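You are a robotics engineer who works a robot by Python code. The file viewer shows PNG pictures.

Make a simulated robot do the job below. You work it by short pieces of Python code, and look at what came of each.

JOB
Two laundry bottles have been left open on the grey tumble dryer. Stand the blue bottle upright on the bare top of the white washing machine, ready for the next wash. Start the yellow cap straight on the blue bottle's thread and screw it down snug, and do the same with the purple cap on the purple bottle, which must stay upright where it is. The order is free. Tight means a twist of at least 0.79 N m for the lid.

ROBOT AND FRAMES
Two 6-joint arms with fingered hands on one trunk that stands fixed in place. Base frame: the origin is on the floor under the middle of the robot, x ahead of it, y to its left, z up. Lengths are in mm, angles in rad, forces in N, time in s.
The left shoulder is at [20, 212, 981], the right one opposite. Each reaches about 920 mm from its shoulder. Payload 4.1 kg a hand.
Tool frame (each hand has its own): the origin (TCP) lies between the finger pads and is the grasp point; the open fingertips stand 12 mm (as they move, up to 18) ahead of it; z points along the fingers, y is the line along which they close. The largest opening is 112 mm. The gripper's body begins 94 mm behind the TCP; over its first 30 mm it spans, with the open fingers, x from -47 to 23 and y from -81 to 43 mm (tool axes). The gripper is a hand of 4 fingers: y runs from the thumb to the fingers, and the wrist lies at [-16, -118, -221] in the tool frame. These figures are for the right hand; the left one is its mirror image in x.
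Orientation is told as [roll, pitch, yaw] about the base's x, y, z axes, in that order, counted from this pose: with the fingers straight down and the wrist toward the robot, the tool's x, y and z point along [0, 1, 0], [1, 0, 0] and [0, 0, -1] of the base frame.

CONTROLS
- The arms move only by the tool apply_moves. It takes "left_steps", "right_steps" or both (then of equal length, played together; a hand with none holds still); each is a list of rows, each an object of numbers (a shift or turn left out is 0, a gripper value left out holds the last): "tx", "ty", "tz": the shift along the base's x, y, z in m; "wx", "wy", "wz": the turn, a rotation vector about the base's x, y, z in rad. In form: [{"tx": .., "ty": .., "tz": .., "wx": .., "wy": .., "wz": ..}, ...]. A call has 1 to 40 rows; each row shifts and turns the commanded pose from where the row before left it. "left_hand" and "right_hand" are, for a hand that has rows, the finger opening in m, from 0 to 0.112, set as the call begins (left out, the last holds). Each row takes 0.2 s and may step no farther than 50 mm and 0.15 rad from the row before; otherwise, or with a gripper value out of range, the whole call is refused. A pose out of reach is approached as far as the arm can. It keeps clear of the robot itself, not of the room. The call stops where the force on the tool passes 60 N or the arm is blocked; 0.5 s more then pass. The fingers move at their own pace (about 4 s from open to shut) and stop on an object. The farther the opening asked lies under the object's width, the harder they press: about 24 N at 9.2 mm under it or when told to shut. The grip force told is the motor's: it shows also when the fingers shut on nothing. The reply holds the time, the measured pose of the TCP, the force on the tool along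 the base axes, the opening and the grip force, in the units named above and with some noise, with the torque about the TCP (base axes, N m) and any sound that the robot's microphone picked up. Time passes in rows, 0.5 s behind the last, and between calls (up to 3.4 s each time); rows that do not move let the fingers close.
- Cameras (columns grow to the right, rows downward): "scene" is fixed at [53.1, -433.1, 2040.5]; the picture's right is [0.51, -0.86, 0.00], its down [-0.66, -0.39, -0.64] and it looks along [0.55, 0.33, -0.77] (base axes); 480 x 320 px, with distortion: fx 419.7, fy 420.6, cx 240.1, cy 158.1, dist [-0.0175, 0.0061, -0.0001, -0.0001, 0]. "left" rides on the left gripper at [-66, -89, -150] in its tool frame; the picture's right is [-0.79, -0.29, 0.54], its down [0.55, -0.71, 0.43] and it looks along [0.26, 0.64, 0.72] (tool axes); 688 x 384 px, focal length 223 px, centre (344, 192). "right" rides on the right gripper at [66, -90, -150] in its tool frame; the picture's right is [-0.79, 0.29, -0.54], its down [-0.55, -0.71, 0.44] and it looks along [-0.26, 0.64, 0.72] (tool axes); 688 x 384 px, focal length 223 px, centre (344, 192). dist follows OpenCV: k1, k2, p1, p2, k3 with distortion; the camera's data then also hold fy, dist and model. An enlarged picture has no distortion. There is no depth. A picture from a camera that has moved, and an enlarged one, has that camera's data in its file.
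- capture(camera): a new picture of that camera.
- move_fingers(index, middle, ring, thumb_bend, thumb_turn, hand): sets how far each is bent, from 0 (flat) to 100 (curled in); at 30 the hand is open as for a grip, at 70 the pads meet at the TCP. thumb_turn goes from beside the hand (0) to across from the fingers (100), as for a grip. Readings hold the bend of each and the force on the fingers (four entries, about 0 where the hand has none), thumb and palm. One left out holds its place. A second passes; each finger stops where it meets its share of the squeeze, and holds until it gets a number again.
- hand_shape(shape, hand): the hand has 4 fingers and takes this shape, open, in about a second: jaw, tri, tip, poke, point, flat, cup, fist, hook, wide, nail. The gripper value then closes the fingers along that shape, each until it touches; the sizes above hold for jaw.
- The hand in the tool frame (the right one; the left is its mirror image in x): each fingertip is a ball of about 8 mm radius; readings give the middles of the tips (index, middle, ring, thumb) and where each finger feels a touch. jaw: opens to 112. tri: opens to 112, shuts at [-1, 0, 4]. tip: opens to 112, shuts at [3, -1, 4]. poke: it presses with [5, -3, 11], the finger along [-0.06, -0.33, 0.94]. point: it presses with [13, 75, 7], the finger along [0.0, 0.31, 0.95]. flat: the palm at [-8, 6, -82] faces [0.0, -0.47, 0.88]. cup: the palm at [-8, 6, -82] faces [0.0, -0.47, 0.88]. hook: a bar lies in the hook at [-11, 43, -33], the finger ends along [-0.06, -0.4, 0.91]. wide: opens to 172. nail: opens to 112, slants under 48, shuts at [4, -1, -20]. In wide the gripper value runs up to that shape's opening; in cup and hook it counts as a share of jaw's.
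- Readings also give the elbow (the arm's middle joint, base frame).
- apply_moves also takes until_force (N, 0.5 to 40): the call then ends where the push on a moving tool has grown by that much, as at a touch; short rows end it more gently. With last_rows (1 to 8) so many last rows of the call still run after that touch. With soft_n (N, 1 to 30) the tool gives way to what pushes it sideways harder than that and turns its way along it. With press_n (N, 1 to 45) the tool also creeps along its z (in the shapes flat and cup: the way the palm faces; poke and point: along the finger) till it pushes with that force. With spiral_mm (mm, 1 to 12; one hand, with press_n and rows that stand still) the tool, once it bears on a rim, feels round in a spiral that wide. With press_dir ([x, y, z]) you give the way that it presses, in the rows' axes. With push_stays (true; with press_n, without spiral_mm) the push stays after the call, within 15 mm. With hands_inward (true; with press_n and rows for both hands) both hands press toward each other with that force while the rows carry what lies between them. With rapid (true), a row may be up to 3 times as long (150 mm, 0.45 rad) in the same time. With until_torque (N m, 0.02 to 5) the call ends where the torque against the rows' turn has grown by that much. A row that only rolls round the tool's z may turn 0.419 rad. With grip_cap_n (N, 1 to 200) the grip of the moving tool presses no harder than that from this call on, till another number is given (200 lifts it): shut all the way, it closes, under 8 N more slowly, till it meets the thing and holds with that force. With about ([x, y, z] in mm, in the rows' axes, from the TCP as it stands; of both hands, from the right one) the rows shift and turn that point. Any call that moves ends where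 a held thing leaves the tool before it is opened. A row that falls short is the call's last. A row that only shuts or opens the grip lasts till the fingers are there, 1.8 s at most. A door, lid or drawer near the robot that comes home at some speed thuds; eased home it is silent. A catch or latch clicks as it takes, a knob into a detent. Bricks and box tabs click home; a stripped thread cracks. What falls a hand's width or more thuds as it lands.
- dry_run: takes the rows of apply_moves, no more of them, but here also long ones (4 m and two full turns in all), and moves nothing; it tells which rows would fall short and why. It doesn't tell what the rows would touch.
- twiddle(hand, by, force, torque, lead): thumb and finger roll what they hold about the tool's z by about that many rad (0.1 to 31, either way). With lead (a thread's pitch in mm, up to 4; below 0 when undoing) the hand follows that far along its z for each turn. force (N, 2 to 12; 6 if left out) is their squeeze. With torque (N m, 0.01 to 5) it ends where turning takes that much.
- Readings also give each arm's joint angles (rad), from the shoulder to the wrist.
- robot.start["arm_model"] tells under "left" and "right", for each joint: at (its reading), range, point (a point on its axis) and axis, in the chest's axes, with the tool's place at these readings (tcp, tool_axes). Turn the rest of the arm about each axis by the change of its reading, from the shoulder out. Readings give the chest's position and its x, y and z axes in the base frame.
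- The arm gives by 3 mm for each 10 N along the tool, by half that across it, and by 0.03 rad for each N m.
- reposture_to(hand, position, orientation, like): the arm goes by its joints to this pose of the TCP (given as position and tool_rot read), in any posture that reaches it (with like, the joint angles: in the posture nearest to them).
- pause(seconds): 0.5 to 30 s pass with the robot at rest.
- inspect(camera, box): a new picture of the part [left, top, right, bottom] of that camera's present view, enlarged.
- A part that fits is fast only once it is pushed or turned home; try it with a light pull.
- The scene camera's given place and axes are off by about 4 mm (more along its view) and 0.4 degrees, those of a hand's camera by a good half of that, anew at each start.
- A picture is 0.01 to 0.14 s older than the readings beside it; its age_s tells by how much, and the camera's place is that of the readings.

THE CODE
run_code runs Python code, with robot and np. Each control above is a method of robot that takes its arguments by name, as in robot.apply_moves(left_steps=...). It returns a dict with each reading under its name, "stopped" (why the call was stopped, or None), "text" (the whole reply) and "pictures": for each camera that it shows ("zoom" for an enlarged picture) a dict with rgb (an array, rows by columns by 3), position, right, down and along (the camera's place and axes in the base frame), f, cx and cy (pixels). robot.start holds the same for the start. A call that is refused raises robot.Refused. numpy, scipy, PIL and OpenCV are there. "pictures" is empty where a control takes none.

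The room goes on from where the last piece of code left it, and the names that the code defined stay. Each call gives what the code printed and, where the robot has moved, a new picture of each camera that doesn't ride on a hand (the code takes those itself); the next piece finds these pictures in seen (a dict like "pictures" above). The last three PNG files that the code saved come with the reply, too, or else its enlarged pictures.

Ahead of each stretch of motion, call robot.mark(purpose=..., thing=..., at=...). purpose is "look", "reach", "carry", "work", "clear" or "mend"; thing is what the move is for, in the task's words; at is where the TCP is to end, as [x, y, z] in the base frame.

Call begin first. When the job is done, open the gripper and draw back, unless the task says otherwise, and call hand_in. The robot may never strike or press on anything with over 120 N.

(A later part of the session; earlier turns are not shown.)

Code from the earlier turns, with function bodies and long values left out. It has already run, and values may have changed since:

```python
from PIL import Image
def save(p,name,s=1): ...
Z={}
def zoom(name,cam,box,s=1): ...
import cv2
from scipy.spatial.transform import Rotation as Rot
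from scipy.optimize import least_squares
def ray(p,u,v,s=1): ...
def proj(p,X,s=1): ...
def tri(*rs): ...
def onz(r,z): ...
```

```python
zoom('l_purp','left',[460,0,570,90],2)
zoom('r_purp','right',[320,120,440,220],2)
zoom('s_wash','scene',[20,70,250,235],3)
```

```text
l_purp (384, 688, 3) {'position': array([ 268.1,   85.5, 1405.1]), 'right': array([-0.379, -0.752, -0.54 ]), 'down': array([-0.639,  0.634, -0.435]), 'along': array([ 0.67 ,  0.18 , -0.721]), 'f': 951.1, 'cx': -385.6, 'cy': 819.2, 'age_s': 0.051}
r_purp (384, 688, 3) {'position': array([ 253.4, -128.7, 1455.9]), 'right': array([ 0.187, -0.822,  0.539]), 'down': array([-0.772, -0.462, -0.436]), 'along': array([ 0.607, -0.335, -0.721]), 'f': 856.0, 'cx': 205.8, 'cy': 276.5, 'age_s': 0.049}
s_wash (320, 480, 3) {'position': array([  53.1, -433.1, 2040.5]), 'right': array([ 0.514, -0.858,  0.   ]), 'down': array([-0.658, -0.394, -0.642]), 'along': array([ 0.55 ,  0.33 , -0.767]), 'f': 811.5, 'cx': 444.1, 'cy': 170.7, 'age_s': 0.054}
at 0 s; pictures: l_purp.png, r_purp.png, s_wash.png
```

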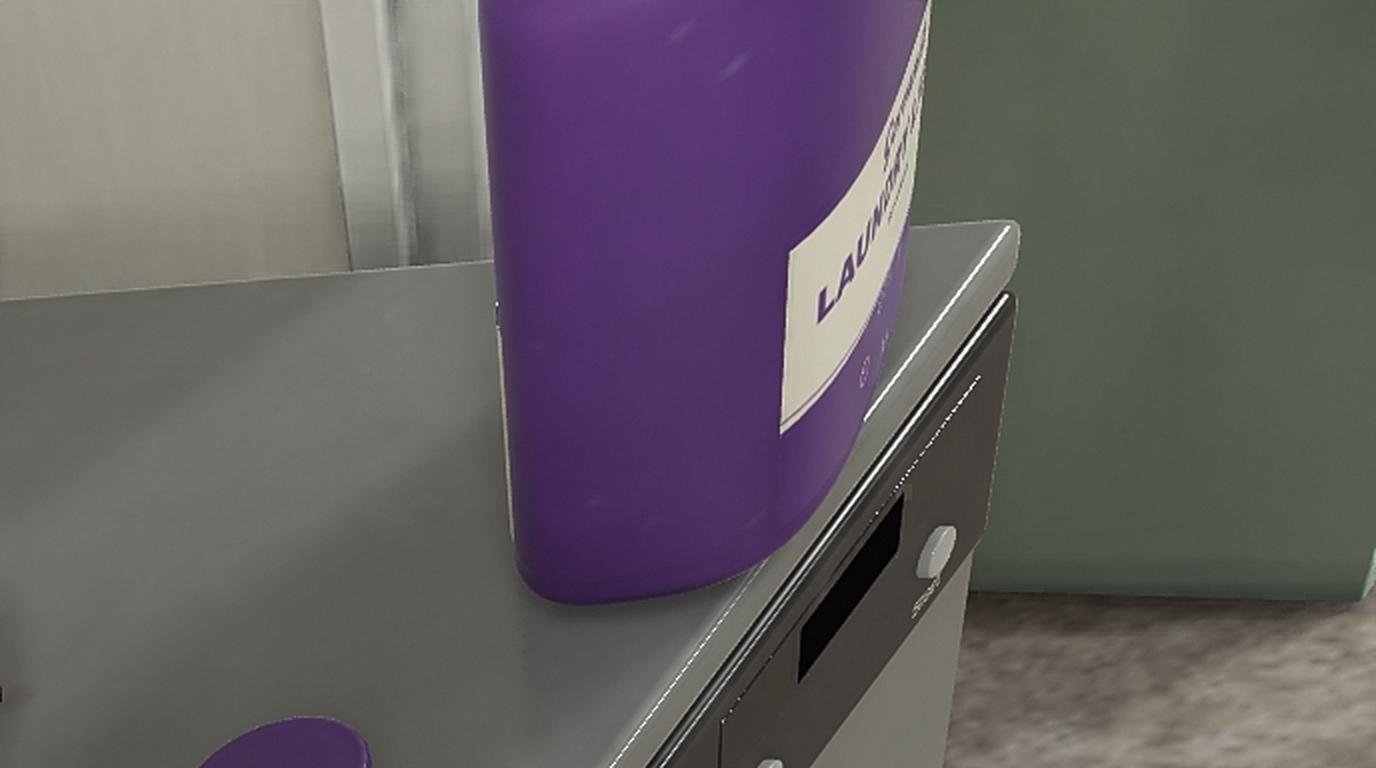

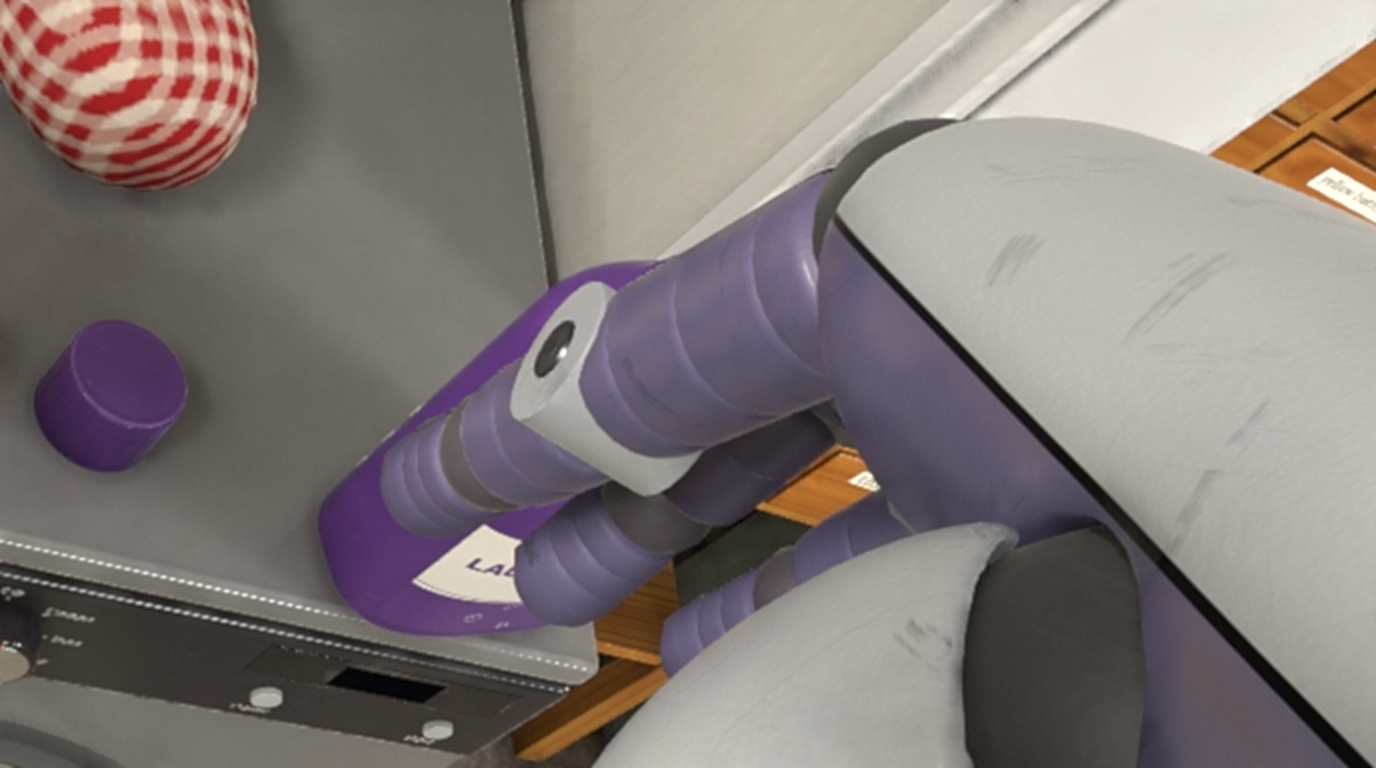

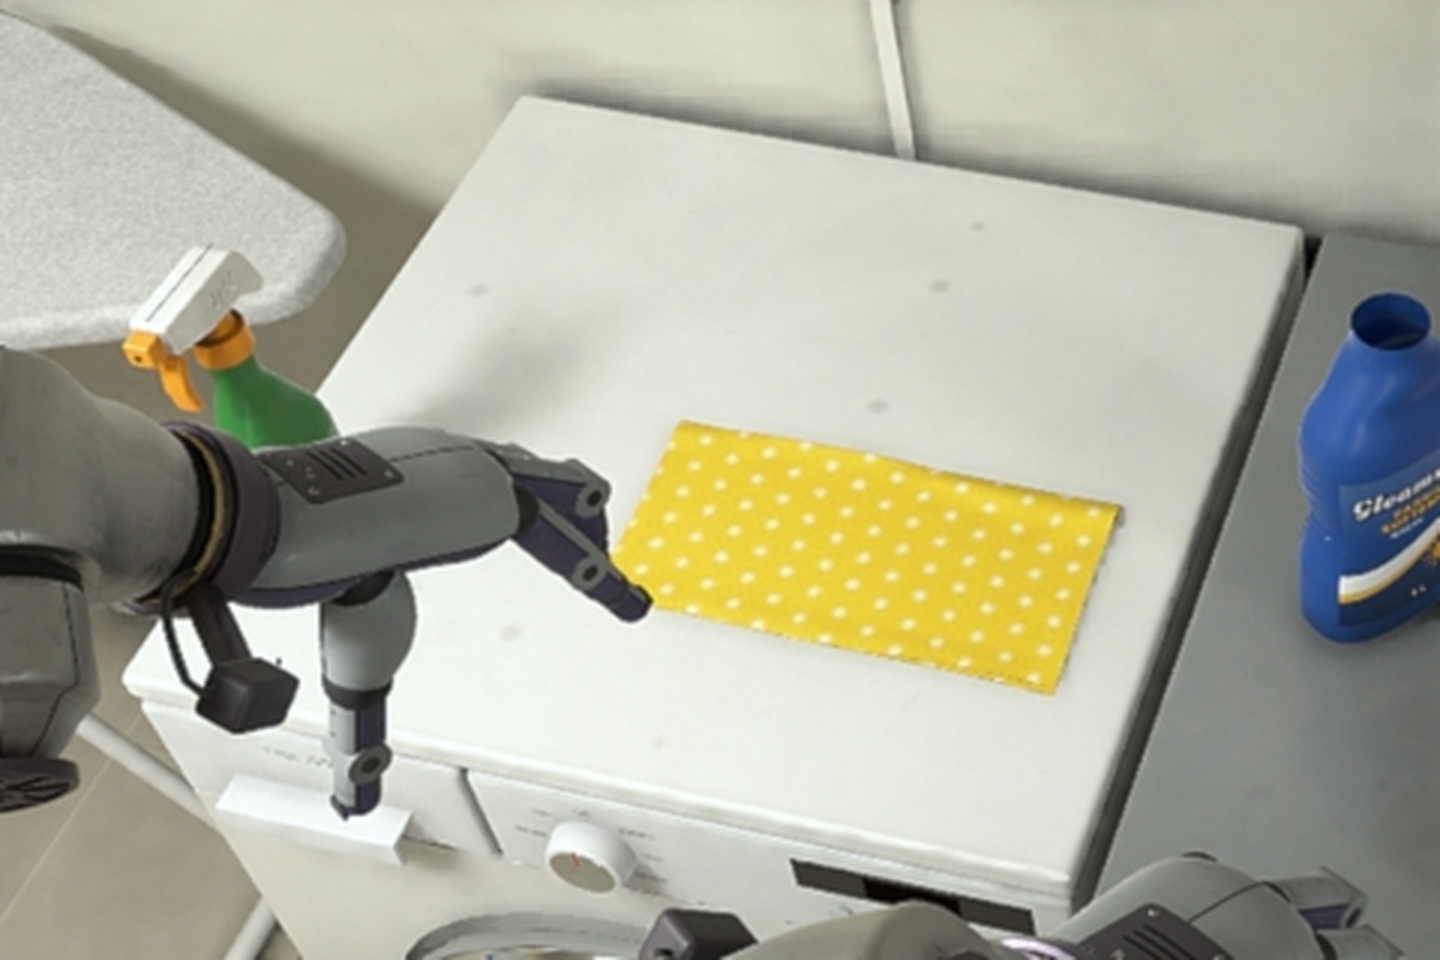

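```python
obs={
'bneck':[('s_bneck',722,430,3),('l_blue',502,117,2),('r_blue',808,106,2)],
'ycap':[('s_caps',155,128,1),('l_caps',543,504,2),('r_caps',535,279,2)],
'pcap':[('s_caps',317,159,1),('l_caps',765,196,2),('r_caps',876,367,2)],
'dcorner':[('s_bneck',495,104,3),('l_blue',272,603,2),('r_blue',460,70,2)],
'wcorner':[('s_bneck',385,82,3),('l_blue',248,636,2),('r_blue',405,42,2)],
'plabel':[('s_purp',149.5,237,1),('l_purp',781,433,2),('r_purp',413,581,2)],
'pcorner':[('s_purp',312,294,1),('l_purp',1013,223,2),('r_purp',596,662,2)],
'cloth1':[('s_wash',1121,506,3),('r_blue',97,405,2),('l0',749,390,2)],
'cloth2':[('s_wash',681,421,3),('r0',84,59,2)],
'cloth3':[('s_wash',1055,693,3),('r0',353,238,2)],
'blabel':[('s_blue',205,174,1),('l_blue',709,371,2),('r_blue',664,415,2)],
'blabel2':[('s_blue',205,270,1),('l_blue',877,616,2),('r_blue',579,696,2)],
}
obs['cloth1']=obs['cloth1'][:2]+[('l0',697,355,2)]
obs['cloth3'].append(('l0',749,390,2))
def corr(p,c):
    q=dict(p); Rm=Rot.from_rotvec(c[3:]).as_matrix()
    B=np.stack([p['right'],p['down'],p['along']],1)
    B2=B@Rm
    q['position']=np.array(p['position'])+B@c[:3]
    q['right'],q['down'],q['along']=B2.T
    return q
def ba(obs):
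    names=list(obs)
    X0=np.array([tri(*[ray(*o) for o in obs[n]])[0] for n in names])
    sig=np.array([3,3,5,.005,.005,.005, 2,2,2.5,.003,.003,.003, 2,2,2.5,.003,.003,.003])
    def f(x):
        c={'s':x[:6]*sig[:6],'l':x[6:12]*sig[6:12],'r':x[12:18]*sig[12:]}
        X=x[18:].reshape(-1,3); r=list(x[:18])
        for n,P in zip(names,X):
            for (im,u,v,s) in obs[n]:
                r+=list((proj(corr(Z[im],c[im[0]]),P)[0]-np.array([u,v])/s)/1.0)
        return np.array(r)
    sol=least_squares(f,np.r_[np.zeros(18),X0.ravel()],loss='soft_l1',f_scale=2)
    x=sol.x
    C={'s':x[:6]*sig[:6],'l':x[6:12]*sig[6:12],'r':x[12:18]*sig[12:]}
    return C,dict(zip(names,x[18:].reshape(-1,3))),sol
C,P,sol=ba(obs)
print(sol.x[:18]); print(np.round(sol.fun[18:],1))
for k,v in P.items(): print(k,v)
def cz(n): return corr(Z[n],C[n[0]])
def ortho(n,z,x0=400,x1=1400,y0=-700,y1=900,res=1.2):
    xs=np.arange(x1,x0,-res); ys=np.arange(y1,y0,-res)
    XX,YY=np.meshgrid(xs,ys,indexing='ij')
    uv=proj(cz(n),np.stack([XX.ravel(),YY.ravel(),np.full(XX.size,z)],1)).reshape(*XX.shape,2).astype('float32')-0.5
    im=cv2.remap(np.asarray(Z[n]['rgb']).astype('uint8'),uv[...,0],uv[...,1],cv2.INTER_CUBIC)
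    for x in range(int(np.ceil(x0/100)*100),x1,100):
        r=int((x1-x)/res); cv2.line(im,(0,r),(im.shape[1],r),(255,0,0),1); cv2.putText(im,str(x),(2,r-2),0,.45,(0,255,255),1)
    for y in range(int(np.ceil(y0/100)*100),y1,100):
        c=int((y1-y)/res); cv2.line(im,(c,0),(c,im.shape[0]),(255,0,0),1); cv2.putText(im,str(y),(c+2,12),0,.45,(0,255,255),1)
    return im
Image.fromarray(ortho('s0',848)).save('o.png')
```

```text
[ 0.015  0.019  0.116 -1.12   0.467 -0.27   0.282 -0.257  1.943  0.063 -0.479 -0.294  0.186  0.173 -2.256  0.028 -0.622  0.497]
[-0.1 -0.1  0.2  0.1  0.1 -0.  -0.1  0.8 -0.3 -0.1  0.2 -0.4 -0.   0.3 -0.   0.   0.1 -0.3  0.1 -0.2  0.8 -0.  -0.3 -0.2  0.4  0.6 -0.6 -0.  -0.3
 -0.3  0.3 -0.6  0.4  0.1 -0.4  0.  -0.1 -0.5 -0.5 -0.3  0.2  2.7 -0.5 -0.1  0.   0.4 -2.3 -1.1 -0.5  0.   0.4 -0.1 -0.2 -0.6 -0.1  1.1  0.  -0.3
  0.  -0.2  0.9  0.6  0.3 -0.8  0.  -0.2 -0.3 -0.4 -0.3  0.6]
bneck [ 866.1     14.014 1083.563]
ycap [ 715.83  -153.141  883.196]
pcap [ 741.83  -238.919  887.459]
dcorner [1122.437  206.591  843.892]
wcorner [1115.076  226.503  845.261]
plabel [ 709.732 -391.267  895.99 ]
pcorner [ 760.603 -529.307  844.647]
cloth1 [832.899 187.446 852.979]
cloth2 [746.982 477.285 848.352]
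cloth3 [699.946 145.704 840.946]
blabel [ 811.039   12.961 1001.462]
blabel2 [812.183  12.891 871.036]
at 0 s; pictures: o.png
```

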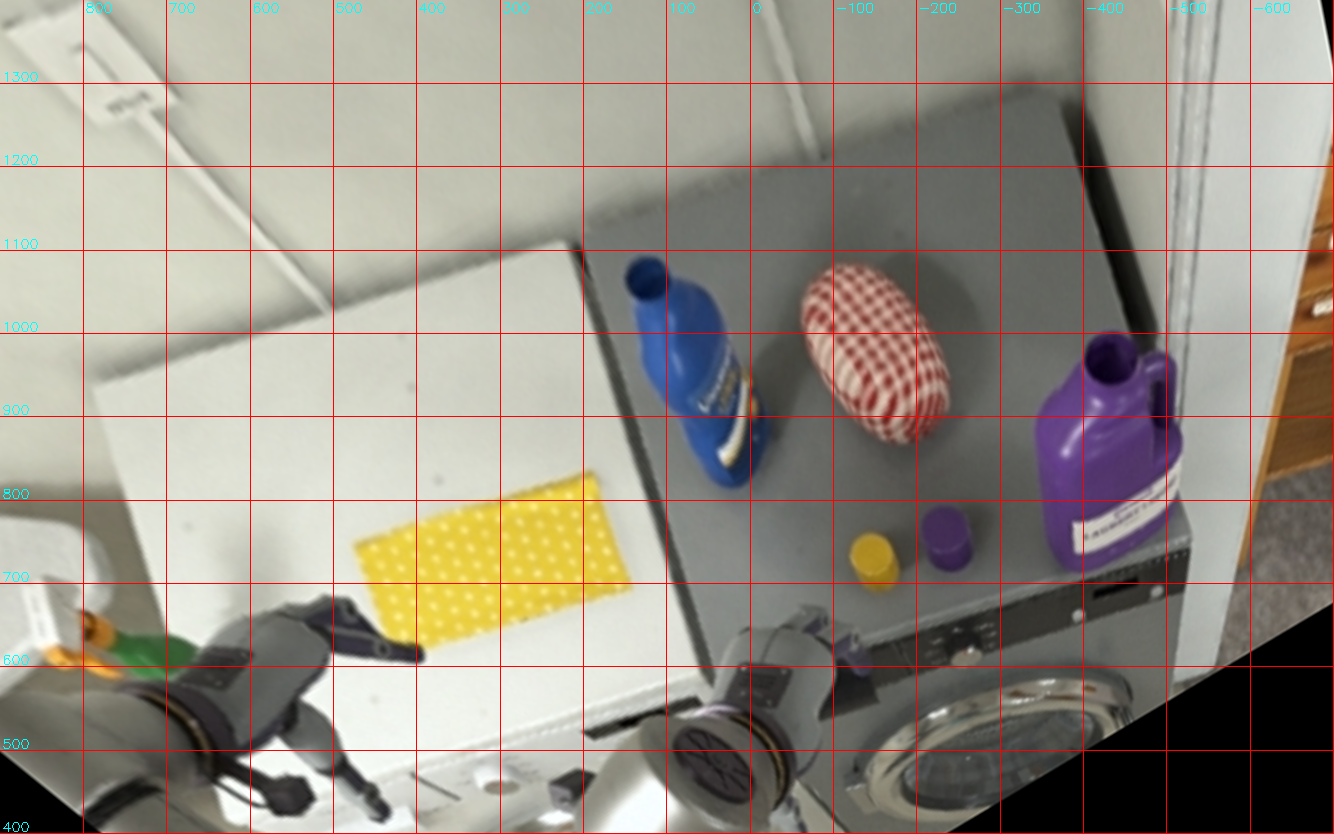

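```python
AM=robot.start['arm_model']; CH=np.array([0,0,981.0])
R0=np.array([[0,1,0],[1,0,0],[0,0,-1.0]]).T
def rpy2R(r): return Rot.from_euler('xyz',r).as_matrix()@R0
def R2rpy(Rm): return Rot.from_matrix(Rm@R0.T).as_euler('xyz')
IDX=[0,1,3,4,5,6]
def rodr(a,t):
    K=np.array([[0,-a[2],a[1]],[a[2],0,-a[0]],[-a[1],a[0],0]]); return np.eye(3)+np.sin(t)*K+(1-np.cos(t))*K@K
MM={}
for h in AM:
    m=AM[h]; U,_,Vt=np.linalg.svd(np.array(m['tool_axes']).T)
    MM[h]=dict(at=np.array(m['at'])[IDX],P=np.array(m['point'])[IDX],A=np.array([np.array(m['axis'][i])/np.linalg.norm(m['axis'][i]) for i in IDX]),tcp=np.array(m['tcp']),R=U@Vt,lo=np.array(m['range'])[IDX,0],hi=np.array(m['range'])[IDX,1])
def fk(h,q,full=False):
    m=MM[h]; Rm=np.eye(3); t=np.zeros(3); Ps=[];As=[]
    for i in range(6):
        Ps.append(Rm@m['P'][i]+t+CH); As.append(Rm@m['A'][i])
        Ri=rodr(m['A'][i],q[i]-m['at'][i]); ti=m['P'][i]-Ri@m['P'][i]
        t=Rm@ti+t; Rm=Rm@Ri
    p=Rm@m['tcp']+t+CH; Rt=Rm@m['R']
    return (p,Rt,np.array(Ps),np.array(As)) if full else (p,Rt)
def ik(h,p,Rt,q0,it=60):
    m=MM[h]; q=np.array(q0,float)
    for _ in range(it):
        pc,Rc,Ps,As=fk(h,q,True)
        e=np.r_[(p-pc)/300,Rot.from_matrix(Rt@Rc.T).as_rotvec()]
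        if np.linalg.norm(e)<2e-4: break
        J=np.r_[np.cross(As,pc-Ps).T/300,As.T]
        dq=J.T@np.linalg.solve(J@J.T+(1e-4+0.05*e@e)*np.eye(6),e)
        dq*=min(1,0.4/np.abs(dq).max())
        q=np.clip(q+dq,m['lo'],m['hi'])
    return q,np.linalg.norm(e)
rng=np.random.default_rng(0)
def ikall(h,p,Rt,n=30):
    m=MM[h]; out=[]
    for _ in range(n):
        q,e=ik(h,p,Rt,rng.uniform(m['lo'],m['hi']))
        if e<1e-3 and not any(np.abs(q-o).max()<0.05 for o in out): out.append(q)
    return out
for h in ('left','right'):
    q=np.array(robot.start[h+'_joint angles'])[IDX]
    p,Rt,Ps,As=fk(h,q,True); print(h,p,R2rpy(Rt),'wrist in tool',Rt.T@(Ps[4]-p),'axis6',Rt.T@As[5])
    for e in (0.035,0.2,0.3,0.5,0.7,1.0,1.5,2.0,2.5):
        q2=q.copy();q2[2]=e; Ps=fk(h,q2,True)[2]; print(e,round(np.linalg.norm(Ps[4]-Ps[1]),1),end='; ')
    print()
    for s in ikall(h,p,Rt,60): print(s,fk(h,s,True)[2][2])
    print('zero',fk(h,np.zeros(6),True)[2])
# door jamb foot, purple neck ray
print(onz(ray(cz('s0'),1133,952,3),0),onz(ray(cz('s0'),1075,942,3),0))
for z in (1080,1090,1100,1110,1120): print(onz(ray(cz('s_pneck'),675,509,3),z))
```

```text
left [ 365.772  142.09  1255.81 ] [ 0.001 -0.002 -0.121] wrist in tool [  16.485 -118.192 -221.457] axis6 [-0.    -0.602 -0.799]
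0.035 658.0; 0.2 664.4; 0.3 666.1; 0.5 664.7; 0.7 656.8; 1.0 632.9; 1.5 562.8; 2.0 459.2; 2.5 330.1; 
[-0.557 -0.003  1.302  2.619 -1.392 -2.848] [  50.013  322.072 1337.149]
[-0.894 -0.028  1.581 -0.654  1.368  0.719] [  36.264  320.913 1338.398]
zero [[  20.     156.6    829.6  ]
 [  19.974  211.888  981.004]
 [  56.306  339.584 1330.654]
 [  19.957  370.384 1415.096]
 [  19.959  494.601 1573.011]
 [  20.007  518.601 1638.81 ]]
right [ 334.555 -204.914 1306.737] [-0.001  0.001 -0.12 ] wrist in tool [ -16.552 -118.235 -221.371] axis6 [0.    0.602 0.799]
0.035 658.0; 0.2 664.9; 0.3 666.9; 0.5 666.0; 0.7 658.5; 1.0 635.4; 1.5 566.3; 2.0 463.4; 2.5 334.3; 
[-0.598 -0.028  1.07   2.47  -1.677 -2.764] [  41.493 -326.13  1336.5  ]
[-0.944 -0.061  1.412 -0.757  1.658  0.824] [  27.979 -329.78  1335.869]
zero [[  20.    -156.6    829.6  ]
 [  19.973 -211.887  981.005]
 [  56.28  -339.567 1330.678]
 [  20.019 -370.372 1415.09 ]
 [  19.98  -494.629 1572.933]
 [  19.91  -518.608 1638.739]]
[ 993.376 -649.609    0.   ] [ 960.702 -563.501    0.   ]
[ 791.363 -432.817 1080.   ]
[ 783.676 -432.818 1090.   ]
[ 775.989 -432.82  1100.   ]
[ 768.302 -432.822 1110.   ]
[ 760.615 -432.823 1120.   ]
at 0 s; pictures: none, as the robot has not moved
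```

```python
def ortho2(p,z,x0,x1,y0,y1,res=0.5,step=20):
    xs=np.arange(x1,x0,-res); ys=np.arange(y1,y0,-res)
    XX,YY=np.meshgrid(xs,ys,indexing='ij')
    uv=proj(p,np.stack([XX.ravel(),YY.ravel(),np.full(XX.size,z)],1)).reshape(*XX.shape,2).astype('float32')-0.5
    im=cv2.remap(np.asarray(p['rgb']).astype('uint8'),uv[...,0],uv[...,1],cv2.INTER_CUBIC)
    g=im.copy()
    for x in range(int(np.ceil(x0/step)*step),x1,step):
        r=int((x1-x)/res); cv2.line(g,(0,r),(im.shape[1],r),(255,0,0),1)
    for y in range(int(np.ceil(y0/step)*step),y1,step):
        c=int((y1-y)/res); cv2.line(g,(c,0),(c,im.shape[0]),(255,0,0),1)
    im=cv2.addWeighted(im,.65,g,.35,0)
    for x in range(int(np.ceil(x0/step)*step),x1,step):
        r=int((x1-x)/res); cv2.putText(im,str(x),(2,r-2),0,.35,(0,255,255),1)
    for y in range(int(np.ceil(y0/step)*step),y1,step):
        c=int((y1-y)/res); cv2.putText(im,str(y),(c+2,12),0,.35,(0,255,255),1)
    return im
Image.fromarray(np.hstack([ortho2(cz(n),848,670,900,-560,-320) for n in ('s_purp','l_purp','r_purp')])).save('o1.png')
Image.fromarray(np.hstack([ortho2(cz(n),848,780,960,-60,100,0.33) for n in ('s_blue','l_blue','r_blue')])).save('o2.png')
save(Z['s_purp'],'sp.png',3)
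```

```text
at 0 s; pictures: o1.png, o2.png, sp.png
```

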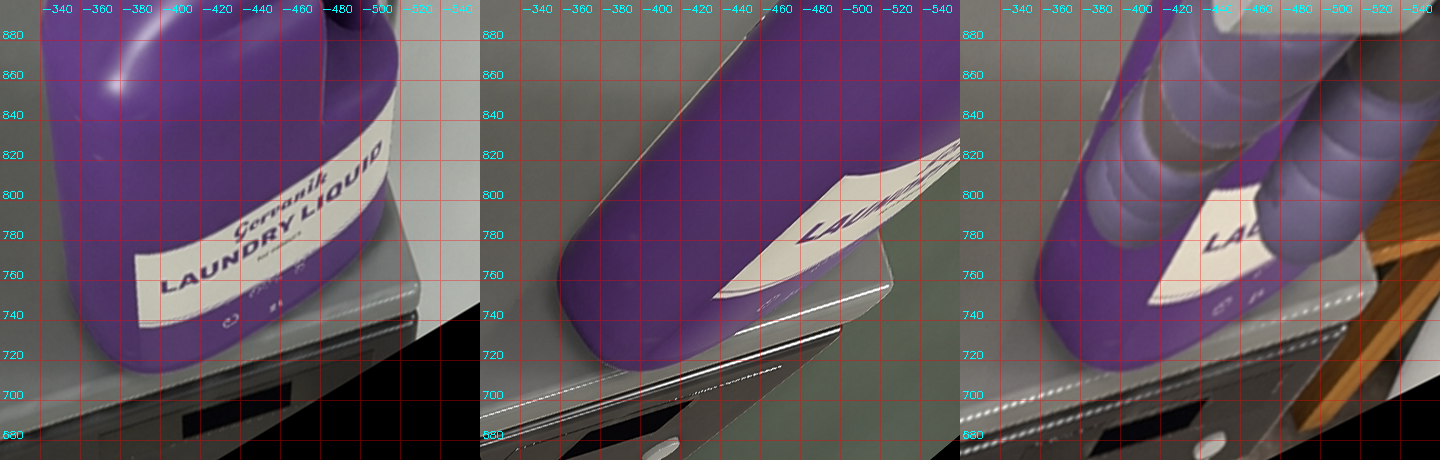

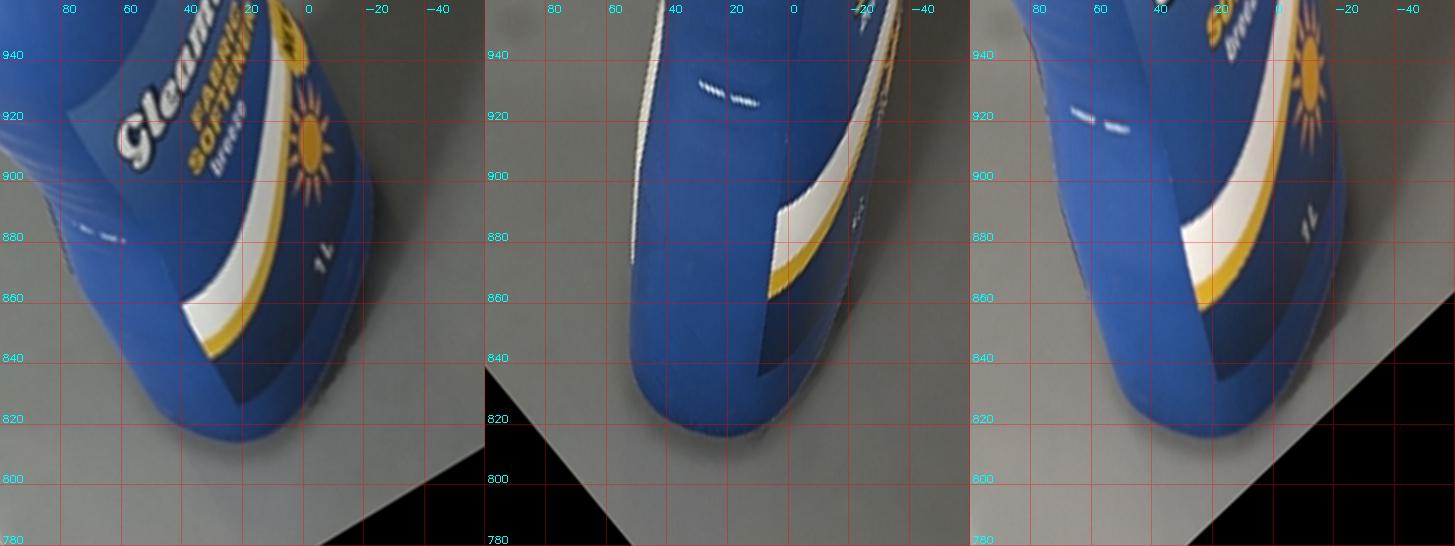

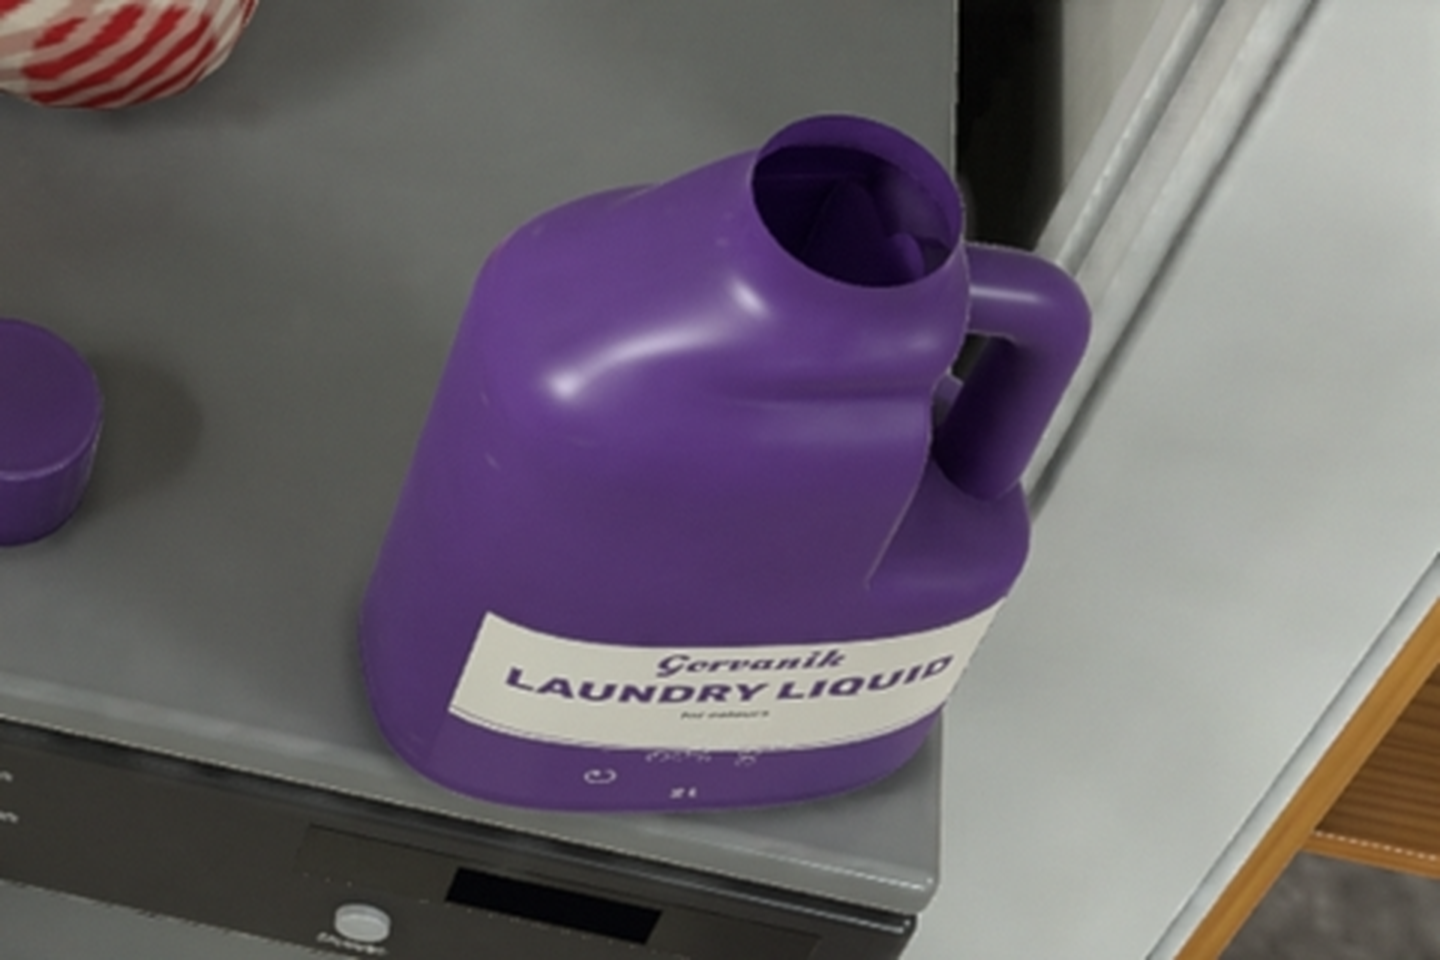

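```python
from scipy import ndimage as ndi
from scipy.spatial import ConvexHull
def score(p,col):
    a=np.asarray(p['rgb']).astype(float)+3; r,g,b=a[...,0],a[...,1],a[...,2]; s=r+g+b
    if col=='y': return ((r+g)/2-b)/s
    if col=='p': return ((r+b)/2-g)/s
    if col=='b': return (b-r)/s
def outline(p,col,thr,seed,up=4):
    sc=cv2.resize(cv2.GaussianBlur(score(p,col),(0,0),0.7),None,fx=up,fy=up,interpolation=cv2.INTER_LINEAR)
    lab,n=ndi.label(sc>thr); m=ndi.binary_fill_holes(lab==lab[int(seed[1]*up),int(seed[0]*up)])
    c=max(cv2.findContours(m.astype('uint8'),cv2.RETR_EXTERNAL,cv2.CHAIN_APPROX_NONE)[0],key=len)[:,0,:]
    return (c[::12]+0.5)/up
TH=np.linspace(0,2*np.pi,120,endpoint=False)
def circ(c,r,Rm=np.eye(3)): return np.array(c)+(np.stack([r*np.cos(TH),r*np.sin(TH),0*TH],1))@Rm.T
def hulld(uv,pts):
    E=ConvexHull(uv).equations; return (pts@E[:,:2].T+E[:,2]).max(1)
def capmodel(x):
    return np.vstack([circ([x[0],x[1],x[2]],x[4]),circ([x[0],x[1],x[3]-1.5],x[5]),circ([x[0],x[1],x[3]],x[5]-1.5)])
CAP={}
for col,key,thr in (('y','ycap',0.2),('p','pcap',0.08)):
    O={n:outline(Z[n],col,thr,proj(cz(n),P[key])[0]) for n in ('s_caps','l_caps','r_caps')}
    f=lambda x:np.concatenate([hulld(proj(cz(n),capmodel(x)),O[n]) for n in O])
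    s=least_squares(f,[*P[key][:2],846,P[key][2],25,24],loss='soft_l1'); print(col,s.x,np.std(s.fun)); CAP[col]=s.x
# necks
for n,pts,z in (('s_bneck',[(574,428),(871,433),(722,323),(724,538)],1083.5),('s_pneck',[(465,470),(885,545),(635,335),(715,682)],1096)):
    Q=np.array([onz(ray(cz(n),u,v,3),z) for u,v in pts])
    s=least_squares(lambda x:np.linalg.norm(Q[:,:2]-x[:2],axis=1)-x[2],[*Q.mean(0)[:2],20]); print(n,s.x,s.fun)
# purple body fit
def sup(c,a,b,n,yaw,z):
    x=a*np.sign(np.cos(TH))*np.abs(np.cos(TH))**(2/n); y=b*np.sign(np.sin(TH))*np.abs(np.sin(TH))**(2/n)
    return np.stack([c[0]+x*np.cos(yaw)-y*np.sin(yaw),c[1]+x*np.sin(yaw)+y*np.cos(yaw),0*TH+z],1)
O={}
o=outline(Z['s_purp'],'p',0.08,(200,170)); O['s_purp']=o[((o[:,0]<150)&(o[:,1]>130))|((o[:,1]>250))|((o[:,0]>305)&(o[:,1]>240))]
o=outline(Z['l_purp'],'p',0.08,(320,150)); O['l_purp']=o[((o[:,0]<260)&(o[:,1]>20)&(o[:,1]<145))|(o[:,1]>275)|((o[:,0]>400)&(o[:,1]>220))]
o=outline(Z['r_purp'],'p',0.08,(180,280)); O['r_purp']=o[((o[:,0]<182))|((o[:,1]>308)&(o[:,0]<255))]
pm=lambda x:np.vstack([sup(x[:2],x[2]-4,x[3]-4,x[4],x[5],847),sup(x[:2],x[2],x[3],x[4],x[5],855),sup(x[:2],x[2],x[3],x[4],x[5],1040)])
s=least_squares(lambda x:np.concatenate([hulld(proj(cz(n),pm(x)),O[n]) for n in O]),[779,-433,80,47,3,-1.0],loss='soft_l1'); print('purple',s.x,np.std(s.fun)); PB=s.x
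O={}
o=outline(Z['s_blue'],'b',0.2,(240,120)); O['s_blue']=o[((o[:,0]<195)&(o[:,1]>220))|((o[:,1]>272))|((o[:,0]>270)&(o[:,1]>240))]
o=outline(Z['l_blue'],'b',0.2,(330,200)); O['l_blue']=o[(o[:,1]>322)|((o[:,0]>448)&(o[:,1]>285))]
o=outline(Z['r_blue'],'b',0.2,(330,200)); O['r_blue']=o[(o[:,1]>355)|((o[:,0]<265)&(o[:,1]>300))|((o[:,0]>350)&(o[:,1]>335))]
bm=lambda x:np.vstack([sup(P['bneck'],x[0]-4,x[1]-4,x[2],x[3],847),sup(P['bneck'],x[0],x[1],x[2],x[3],855),sup(P['bneck'],x[0],x[1],x[2],x[3],940)])
s=least_squares(lambda x:np.concatenate([hulld(proj(cz(n),bm(x)),O[n]) for n in O]),[52,33,2.5,-.3],loss='soft_l1'); print('blue',s.x,np.std(s.fun)); BB=s.x
print('dash',tri(ray(cz('s_blue'),193,208),ray(cz('l_blue'),743,520,2),ray(cz('r_blue'),583,515,2)))
```

```text
y [ 716.574 -153.244  846.691  882.932   24.381   23.964] 0.619715321154944
p [ 743.006 -238.984  846.548  887.269   27.839   27.604] 0.6350195649812714
s_bneck [866.169  13.97   22.051] [-0.055 -0.055  0.054  0.056]
s_pneck [ 779.466 -432.597   25.968] [-0.059 -0.059  0.059  0.06 ]
purple [ 775.747 -432.442   80.157   44.81     3.217   -0.994] 5.095356534648544
blue [54.545 31.425  2.717 -0.344] 1.6521522974665575
dash (array([820.167,  29.985, 938.743]), [1.1, 0.9, 0.4])
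at 0 s; pictures: none, as the robot has not moved
```

```python
D=np.pi/180
def Rz(a): return Rot.from_rotvec([0,0,a]).as_matrix()
def tool(head,alpha,xup):
    # z heads along 'head', alpha from straight down; y level; xup=+1: tool x up
    z=np.array([np.sin(alpha),0,-np.cos(alpha)]); x=xup*np.array([np.cos(alpha),0,np.sin(alpha)])
    return Rz(head)@np.stack([x,np.cross(z,x),z],1)
def sweep(h,p,alpha,xup,h0,q0=None,verbose=False):
    res=[]
    for q in (ikall(h,p,tool(h0*D,alpha*D,xup),14) if q0 is None else [q0]):
        lim=[];qs=[]
        for sg in (-1,1):
            qq=q.copy();a=h0
            while abs(a-h0)<170:
                q2,e=ik(h,p,tool((a+sg*3)*D,alpha*D,xup),qq,30)
                if e>1e-3 or q2[2]<0.55: break
                qq=q2;a+=sg*3
            lim.append(a);qs.append(qq)
        res.append((lim,np.round(qs[0],2),np.round(q,2),np.round(qs[1],2)))
    return res
for nm,p,hd in (('purple',np.array([776,-433,1122.]),-16),('blue',np.array([630,130,1105.]),29)):
    for al in (35,45,55,65):
        for xup in (1,-1):
            for r in sweep('right',p,al,xup,hd+xup*32): print(nm,al,xup,r[0],r[0][1]-r[0][0],*r[1:])
```

```text
purple 45 1 [-2, 34] 36 [-0.05  0.88  0.69 -1.2   1.04  2.17] [ 0.03  0.73  0.91 -1.05  0.72  1.92] [ 0.09  0.79  0.62 -0.46  0.72  1.16]
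purple 45 1 [16, 16] 0 [ 0.17  0.82  0.41  2.51 -0.9  -1.79] [ 0.17  0.82  0.41  2.51 -0.9  -1.79] [ 0.17  0.82  0.41  2.51 -0.9  -1.79]
purple 55 1 [-2, 25] 27 [ 0.05  0.79  0.58  2.02 -0.91 -1.09] [ 0.2   0.68  0.77  2.4  -0.57 -1.52] [ 0.29  0.67  0.82  2.78 -0.46 -1.94]
purple 55 1 [-20, 43] 63 [-0.09  1.01  0.61 -1.42  1.23  2.57] [ 0.11  0.62  1.25 -1.49  0.46  2.48] [0.18 0.78 0.58 0.02 0.65 0.76]
purple 55 -1 [-75, -39] 36 [-0.07  0.91  0.66 -1.18  0.78 -0.19] [ 0.02  0.73  0.83 -0.49  0.49 -1.02] [ 0.06  0.77  0.62 -0.08  0.65 -1.47]
purple 65 1 [-14, 22] 36 [-0.02  0.84  0.62  1.71 -1.02 -0.64] [ 0.22  0.63  0.95  2.16 -0.34 -1.16] [ 0.3   0.62  1.    2.58 -0.2  -1.61]
purple 65 -1 [-84, -45] 39 [-0.08  1.    0.65 -1.51  0.91  0.05] [ 0.15  0.62  1.26 -1.89  0.11  0.27] [ 0.17  0.61  1.26 -1.87  0.04  0.22]
blue 35 1 [34, 82] 48 [-0.75  1.    0.58  2.15 -1.35 -1.24] [-0.61  0.79  0.94  2.38 -0.87 -1.63] [-0.47  0.76  1.02  2.83 -0.67 -2.28]
blue 35 1 [19, 109] 90 [-0.88  1.2   0.56 -1.07  1.56  2.31] [-0.74  0.75  1.36 -1.08  0.74  2.03] [-0.55  0.93  0.66  0.11  0.97  0.31]
blue 35 -1 [-57, 12] 69 [-0.85  1.1   0.67 -0.96  1.16  0.21] [-0.69  0.84  0.9  -0.09  0.78 -1.09] [-0.62  0.93  0.62  0.18  1.06 -1.48]
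blue 45 1 [10, 112] 102 [-0.9   1.16  0.78 -1.19  1.54  2.68] [-0.67  0.67  1.6  -1.45  0.53  2.48] [-0.48  0.95  0.62  0.36  1.    0.19]
blue 45 1 [19, 76] 57 [-0.81  1.06  0.55  1.98 -1.45 -0.88] [-0.58  0.71  1.15  2.28 -0.62 -1.4 ] [-0.45  0.69  1.22  2.77 -0.43 -2.05]
blue 45 -1 [-60, 30] 90 [-0.88  1.15  0.69 -1.14  1.22  0.28] [-0.71  0.73  1.24 -0.31  0.44 -0.98] [-0.54  0.92  0.61  0.44  1.14 -1.96]
blue 55 1 [10, 73] 63 [-0.85  1.11  0.57  1.83 -1.5  -0.61] [-0.57  0.67  1.3   2.05 -0.42 -1.06] [-0.43  0.65  1.38  2.7  -0.18 -1.85]
blue 55 -1 [-63, 51] 114 [-0.9   1.25  0.61 -1.3   1.31  0.27] [-0.59  0.65  1.62 -1.85  0.07  0.38] [-0.28  1.07  0.58 -2.4  -1.38  0.52]
blue 65 1 [7, 64] 57 [-0.89  1.05  1.25 -1.49  1.45 -2.99] [-0.48  0.63  1.79 -2.58  0.44 -2.61] [-0.45  0.63  1.75 -2.71  0.37 -2.53]
blue 65 1 [4, 70] 66 [-0.88  1.16  0.59  1.7  -1.55 -0.38] [-0.6   0.66  1.41  1.51 -0.33 -0.4 ] [-0.48  0.65  1.4   1.89 -0.09 -0.9 ]
blue 65 -1 [-15, -3] 12 [-0.69  0.72  1.26  1.82 -0.36  2.98] [-0.53  0.66  1.41  2.57 -0.04  2.1 ] [-0.53  0.66  1.41  2.57 -0.04  2.1 ]
at 0 s; pictures: none, as the robot has not moved
```

```python
def track(h,poses,q0):
    q=np.array(q0); out=[]
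    for p,Rt in poses:
        q,e=ik(h,np.array(p,float),Rt,q,80); out.append((q.copy(),e))
    return out
def interp(p0,R0_,p1,R1,n):
    rv=Rot.from_matrix(R1@R0_.T).as_rotvec()
    return [(np.array(p0)+(np.array(p1)-np.array(p0))*t,Rot.from_rotvec(rv*t).as_matrix()@R0_) for t in np.linspace(0,1,n+1)[1:]]
def sweep2(h,p,al,xup,h0,q):
    out=[]
    for sg in (-1,1):
        qq=q.copy();a=h0;mx=0
        while abs(a-h0)<170:
            q2,e=ik(h,p,tool((a+sg*2)*D,al*D,xup),qq,100)
            if e>1e-3 or q2[2]<0.55: break
            mx=max(mx,np.abs(q2-qq).max()/(2*D)); qq=q2;a+=sg*2
        out.append((a,np.round(qq,2),round(mx,1)))
    return out
pp=np.array([776,-433,1122.])
q=np.array([0.11,0.62,1.25,-1.49,0.46,2.48])
for al in (45,50,55,58,60,62,65,70):
    q2,e=track('right',interp(pp,tool(16*D,55*D,1),pp,tool(16*D,al*D,1),8),q)[-1]
    print(al,e<1e-3,np.round(q2,2),sweep2('right',pp,al,1,16,q2))
print()
for al in (60,70,80,90):
  for xup in (1,-1):
    for q2 in ikall('right',pp,tool((-16+28*xup)*D,al*D,xup),16):
        print(al,xup,np.round(q2,2),sweep2('right',pp,al,xup,-16+28*xup,q2))
```

```text
45 True [ 0.03  0.73  0.91 -1.05  0.72  1.92] [(-4, array([-0.06,  0.92,  0.61, -1.19,  1.09,  2.15]), np.float64(2.4)), (34, array([ 0.09,  0.79,  0.62, -0.46,  0.72,  1.16]), np.float64(2.8))]
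50 True [ 0.06  0.67  1.1  -1.24  0.57  2.17] [(-12, array([-0.07,  0.93,  0.69, -1.33,  1.14,  2.42]), np.float64(2.4)), (40, array([ 0.14,  0.79,  0.58, -0.19,  0.69,  0.91]), np.float64(3.8))]
55 True [ 0.11  0.62  1.24 -1.49  0.46  2.48] [(-20, array([-0.09,  1.01,  0.61, -1.42,  1.23,  2.57]), np.float64(3.9)), (42, array([ 0.17,  0.77,  0.63, -0.02,  0.62,  0.8 ]), np.float64(5.8))]
58 True [ 0.14  0.6   1.31 -1.69  0.41  2.7 ] [(-22, array([-0.09,  0.98,  0.7 , -1.48,  1.23,  2.71]), np.float64(3.0)), (44, array([0.2 , 0.77, 0.6 , 0.13, 0.62, 0.69]), np.float64(9.2))]
60 True [ 0.16  0.6   1.34 -1.82  0.38  2.85] [(-24, array([-0.09,  1.  ,  0.7 , -1.52,  1.25,  2.76]), np.float64(3.2)), (44, array([0.21, 0.76, 0.64, 0.19, 0.59, 0.66]), np.float64(15.1))]
62 False [ 0.19  0.59  1.36 -1.97  0.36  3.  ] [(16, array([ 0.19,  0.59,  1.36, -1.97,  0.36,  3.  ]), 0), (32, array([ 0.25,  0.6 ,  1.28, -1.53,  0.02,  2.44]), np.float64(12.3))]
65 False [ 0.22  0.59  1.38 -2.17  0.34  3.  ] [(16, array([ 0.22,  0.59,  1.38, -2.17,  0.34,  3.  ]), 0), (16, array([ 0.22,  0.59,  1.38, -2.17,  0.34,  3.  ]), 0)]
70 False [ 0.25  0.59  1.38 -2.39  0.32  3.  ] [(16, array([ 0.25,  0.59,  1.38, -2.39,  0.32,  3.  ]), 0), (16, array([ 0.25,  0.59,  1.38, -2.39,  0.32,  3.  ]), 0)]

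60 1 [ 0.17  0.66  0.85  2.16 -0.52 -1.2 ] [(-10, array([ 0.  ,  0.83,  0.58,  1.84, -0.99, -0.84]), np.float64(1.9)), (24, array([ 0.3 ,  0.64,  0.93,  2.76, -0.31, -1.85]), np.float64(4.1))]
60 1 [ 0.13  0.61  1.34 -1.81  0.47  2.88] [(-24, array([-0.09,  1.  ,  0.7 , -1.52,  1.25,  2.76]), np.float64(3.2)), (44, array([0.21, 0.76, 0.64, 0.19, 0.59, 0.66]), np.float64(15.1))]
60 -1 [ 0.04  0.67  0.99 -0.48  0.32 -1.1 ] [(-80, array([-0.07,  0.94,  0.69, -1.38,  0.84, -0.02]), np.float64(6.2)), (-28, array([ 0.13,  0.77,  0.55,  0.26,  0.74, -1.91]), np.float64(5.0))]
70 1 [ 0.16  0.63  0.99  1.74 -0.37 -0.67] [(-20, array([-0.06,  0.9 ,  0.58,  1.59, -1.1 , -0.49]), np.float64(1.7)), (22, array([ 0.3 ,  0.61,  1.05,  2.45, -0.1 , -1.42]), np.float64(7.7))]
70 1 [ 0.22  0.59  1.42 -2.37  0.44 -2.78] [(-10, array([ 0.03,  0.72,  1.32, -1.94,  0.94, -2.99]), np.float64(1.6)), (20, array([ 0.31,  0.59,  1.33, -2.71,  0.22, -2.53]), np.float64(3.2))]
80 1 [ 0.28  0.61  1.44 -2.77  0.53 -2.32] [(-34, array([-0.06,  1.07,  0.8 , -1.84,  1.38, -3.  ]), np.float64(2.9)), (14, array([ 0.3 ,  0.61,  1.42, -2.85,  0.48, -2.26]), np.float64(2.3))]
80 1 [ 0.11  0.63  1.13  1.05 -0.41  0.13] [(-26, array([-0.08,  0.98,  0.57,  1.39, -1.19, -0.22]), np.float64(2.0)), (60, array([ 0.51,  0.97,  0.6 , -1.92, -0.86,  2.94]), np.float64(6.6))]
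90 1 [ 0.09  0.67  1.27  0.58 -0.61  0.71] [(-28, array([-0.09,  1.03,  0.6 ,  1.21, -1.24,  0.03]), np.float64(2.1)), (62, array([ 0.51,  1.01,  0.65, -1.69, -0.92,  2.82]), np.float64(4.7))]
90 -1 [ 0.05  0.63  1.33  0.15 -0.43 -2.06] [(-72, array([-0.07,  0.83,  0.88,  1.09, -0.73, -2.97]), np.float64(3.2)), (4, array([ 0.5 ,  0.97,  0.64, -1.8 , -1.19, -0.21]), np.float64(4.8))]
90 -1 [0.28 0.63 1.25 2.7  0.39 1.64] [(-46, array([0.27, 0.64, 1.29, 2.84, 0.42, 1.51]), np.float64(4.0)), (-16, array([0.35, 0.7 , 0.85, 1.36, 0.71, 2.99]), np.float64(4.7))]
at 0 s; pictures: none, as the robot has not moved
```

```python
zoom('r_wash','right',[40,50,240,180],2)
zoom('s_wash2','scene',[120,140,230,230],1)
Image.fromarray(np.hstack([ortho2(cz(n),846.6,480,800,20,360,0.5) for n in ('s_wash2','r_wash')])).save('o1.png')
for al in (70,80,90):
  for hd in (-22,-30):
    for q in ikall('left',np.array([866,14,985.]),tool(hd*D,al*D,-1),30):
        t=track('left',interp([866,14,985],tool(hd*D,al*D,-1),[619,182,985],tool(-73*D,al*D,-1),40),q)
        Q=np.array([a for a,e in t]); 
        print(al,hd,np.round(q,2),'->',np.round(Q[-1],2),'ok',max(e for a,e in t)<1e-3,'maxstep',np.abs(np.diff(Q,axis=0)).max().round(2),'minq5',np.abs(Q[:,4]).min().round(2))
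```

```text
r_wash (384, 688, 3) {'position': array([ 253.4, -128.7, 1455.9]), 'right': array([ 0.187, -0.822,  0.539]), 'down': array([-0.772, -0.462, -0.436]), 'along': array([ 0.607, -0.335, -0.721]), 'f': 658.5, 'cx': 946.6, 'cy': 419.4, 'age_s': 0.049}
s_wash2 (320, 480, 3) {'position': array([  53.1, -433.1, 2040.5]), 'right': array([ 0.514, -0.858,  0.   ]), 'down': array([-0.658, -0.394, -0.642]), 'along': array([ 0.55 ,  0.33 , -0.767]), 'f': 1493.9, 'cx': 472.1, 'cy': 64.2, 'age_s': 0.054}
70 -22 [-0.36  1.37  0.32  1.69 -0.72 -0.57] -> [ 0.17  0.52  2.08 -0.95 -0.73  1.52] ok True maxstep 0.11 minq5 0.5
70 -22 [-0.33  1.27  0.93 -2.04  0.79 -2.94] -> [ 0.31  0.42  2.15 -2.86  0.64 -1.77] ok False maxstep 0.08 minq5 0.59
70 -30 [-0.32  1.27  0.51  1.63 -0.55 -0.51] -> [ 0.17  0.52  2.08 -0.95 -0.73  1.52] ok True maxstep 0.08 minq5 0.43
70 -30 [-0.27  1.2   1.03 -2.23  0.64 -2.83] -> [ 0.31  0.42  2.15 -2.86  0.64 -1.77] ok False maxstep 0.06 minq5 0.53
80 -22 [-0.38  1.35  0.48  1.31 -0.71 -0.08] -> [ 0.21  0.59  2.1  -0.95 -0.93  1.55] ok True maxstep 0.1 minq5 0.69
80 -22 [-0.29  1.29  0.99 -2.32  0.85 -2.61] -> [ 0.38  0.47  2.32 -2.86  0.96 -1.77] ok False maxstep 0.07 minq5 0.81
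80 -30 [-0.34  1.27  0.64  1.16 -0.56  0.07] -> [ 0.21  0.59  2.1  -0.95 -0.93  1.55] ok True maxstep 0.08 minq5 0.56
80 -30 [-0.22  1.23  1.06 -2.53  0.72 -2.48] -> [ 0.38  0.47  2.32 -2.86  0.96 -1.77] ok False maxstep 0.05 minq5 0.72
90 -22 [-0.39  1.41  0.52  1.02 -0.76  0.31] -> [ 0.24  0.67  2.1  -0.94 -1.13  1.59] ok True maxstep 0.1 minq5 0.78
90 -22 [-0.25  1.35  0.95 -2.51  0.94 -2.37] -> [ 0.42  0.54  2.42 -2.86  1.22 -1.76] ok False maxstep 0.07 minq5 0.95
90 -30 [-0.35  1.33  0.7   0.81 -0.67  0.51] -> [ 0.24  0.67  2.1  -0.94 -1.13  1.59] ok True maxstep 0.08 minq5 0.69
90 -30 [-0.19  1.29  1.01 -2.72  0.83 -2.23] -> [ 0.42  0.54  2.42 -2.86  1.22 -1.76] ok False maxstep 0.05 minq5 0.84
at 0 s; pictures: r_wash.png, s_wash2.png, o1.png
```

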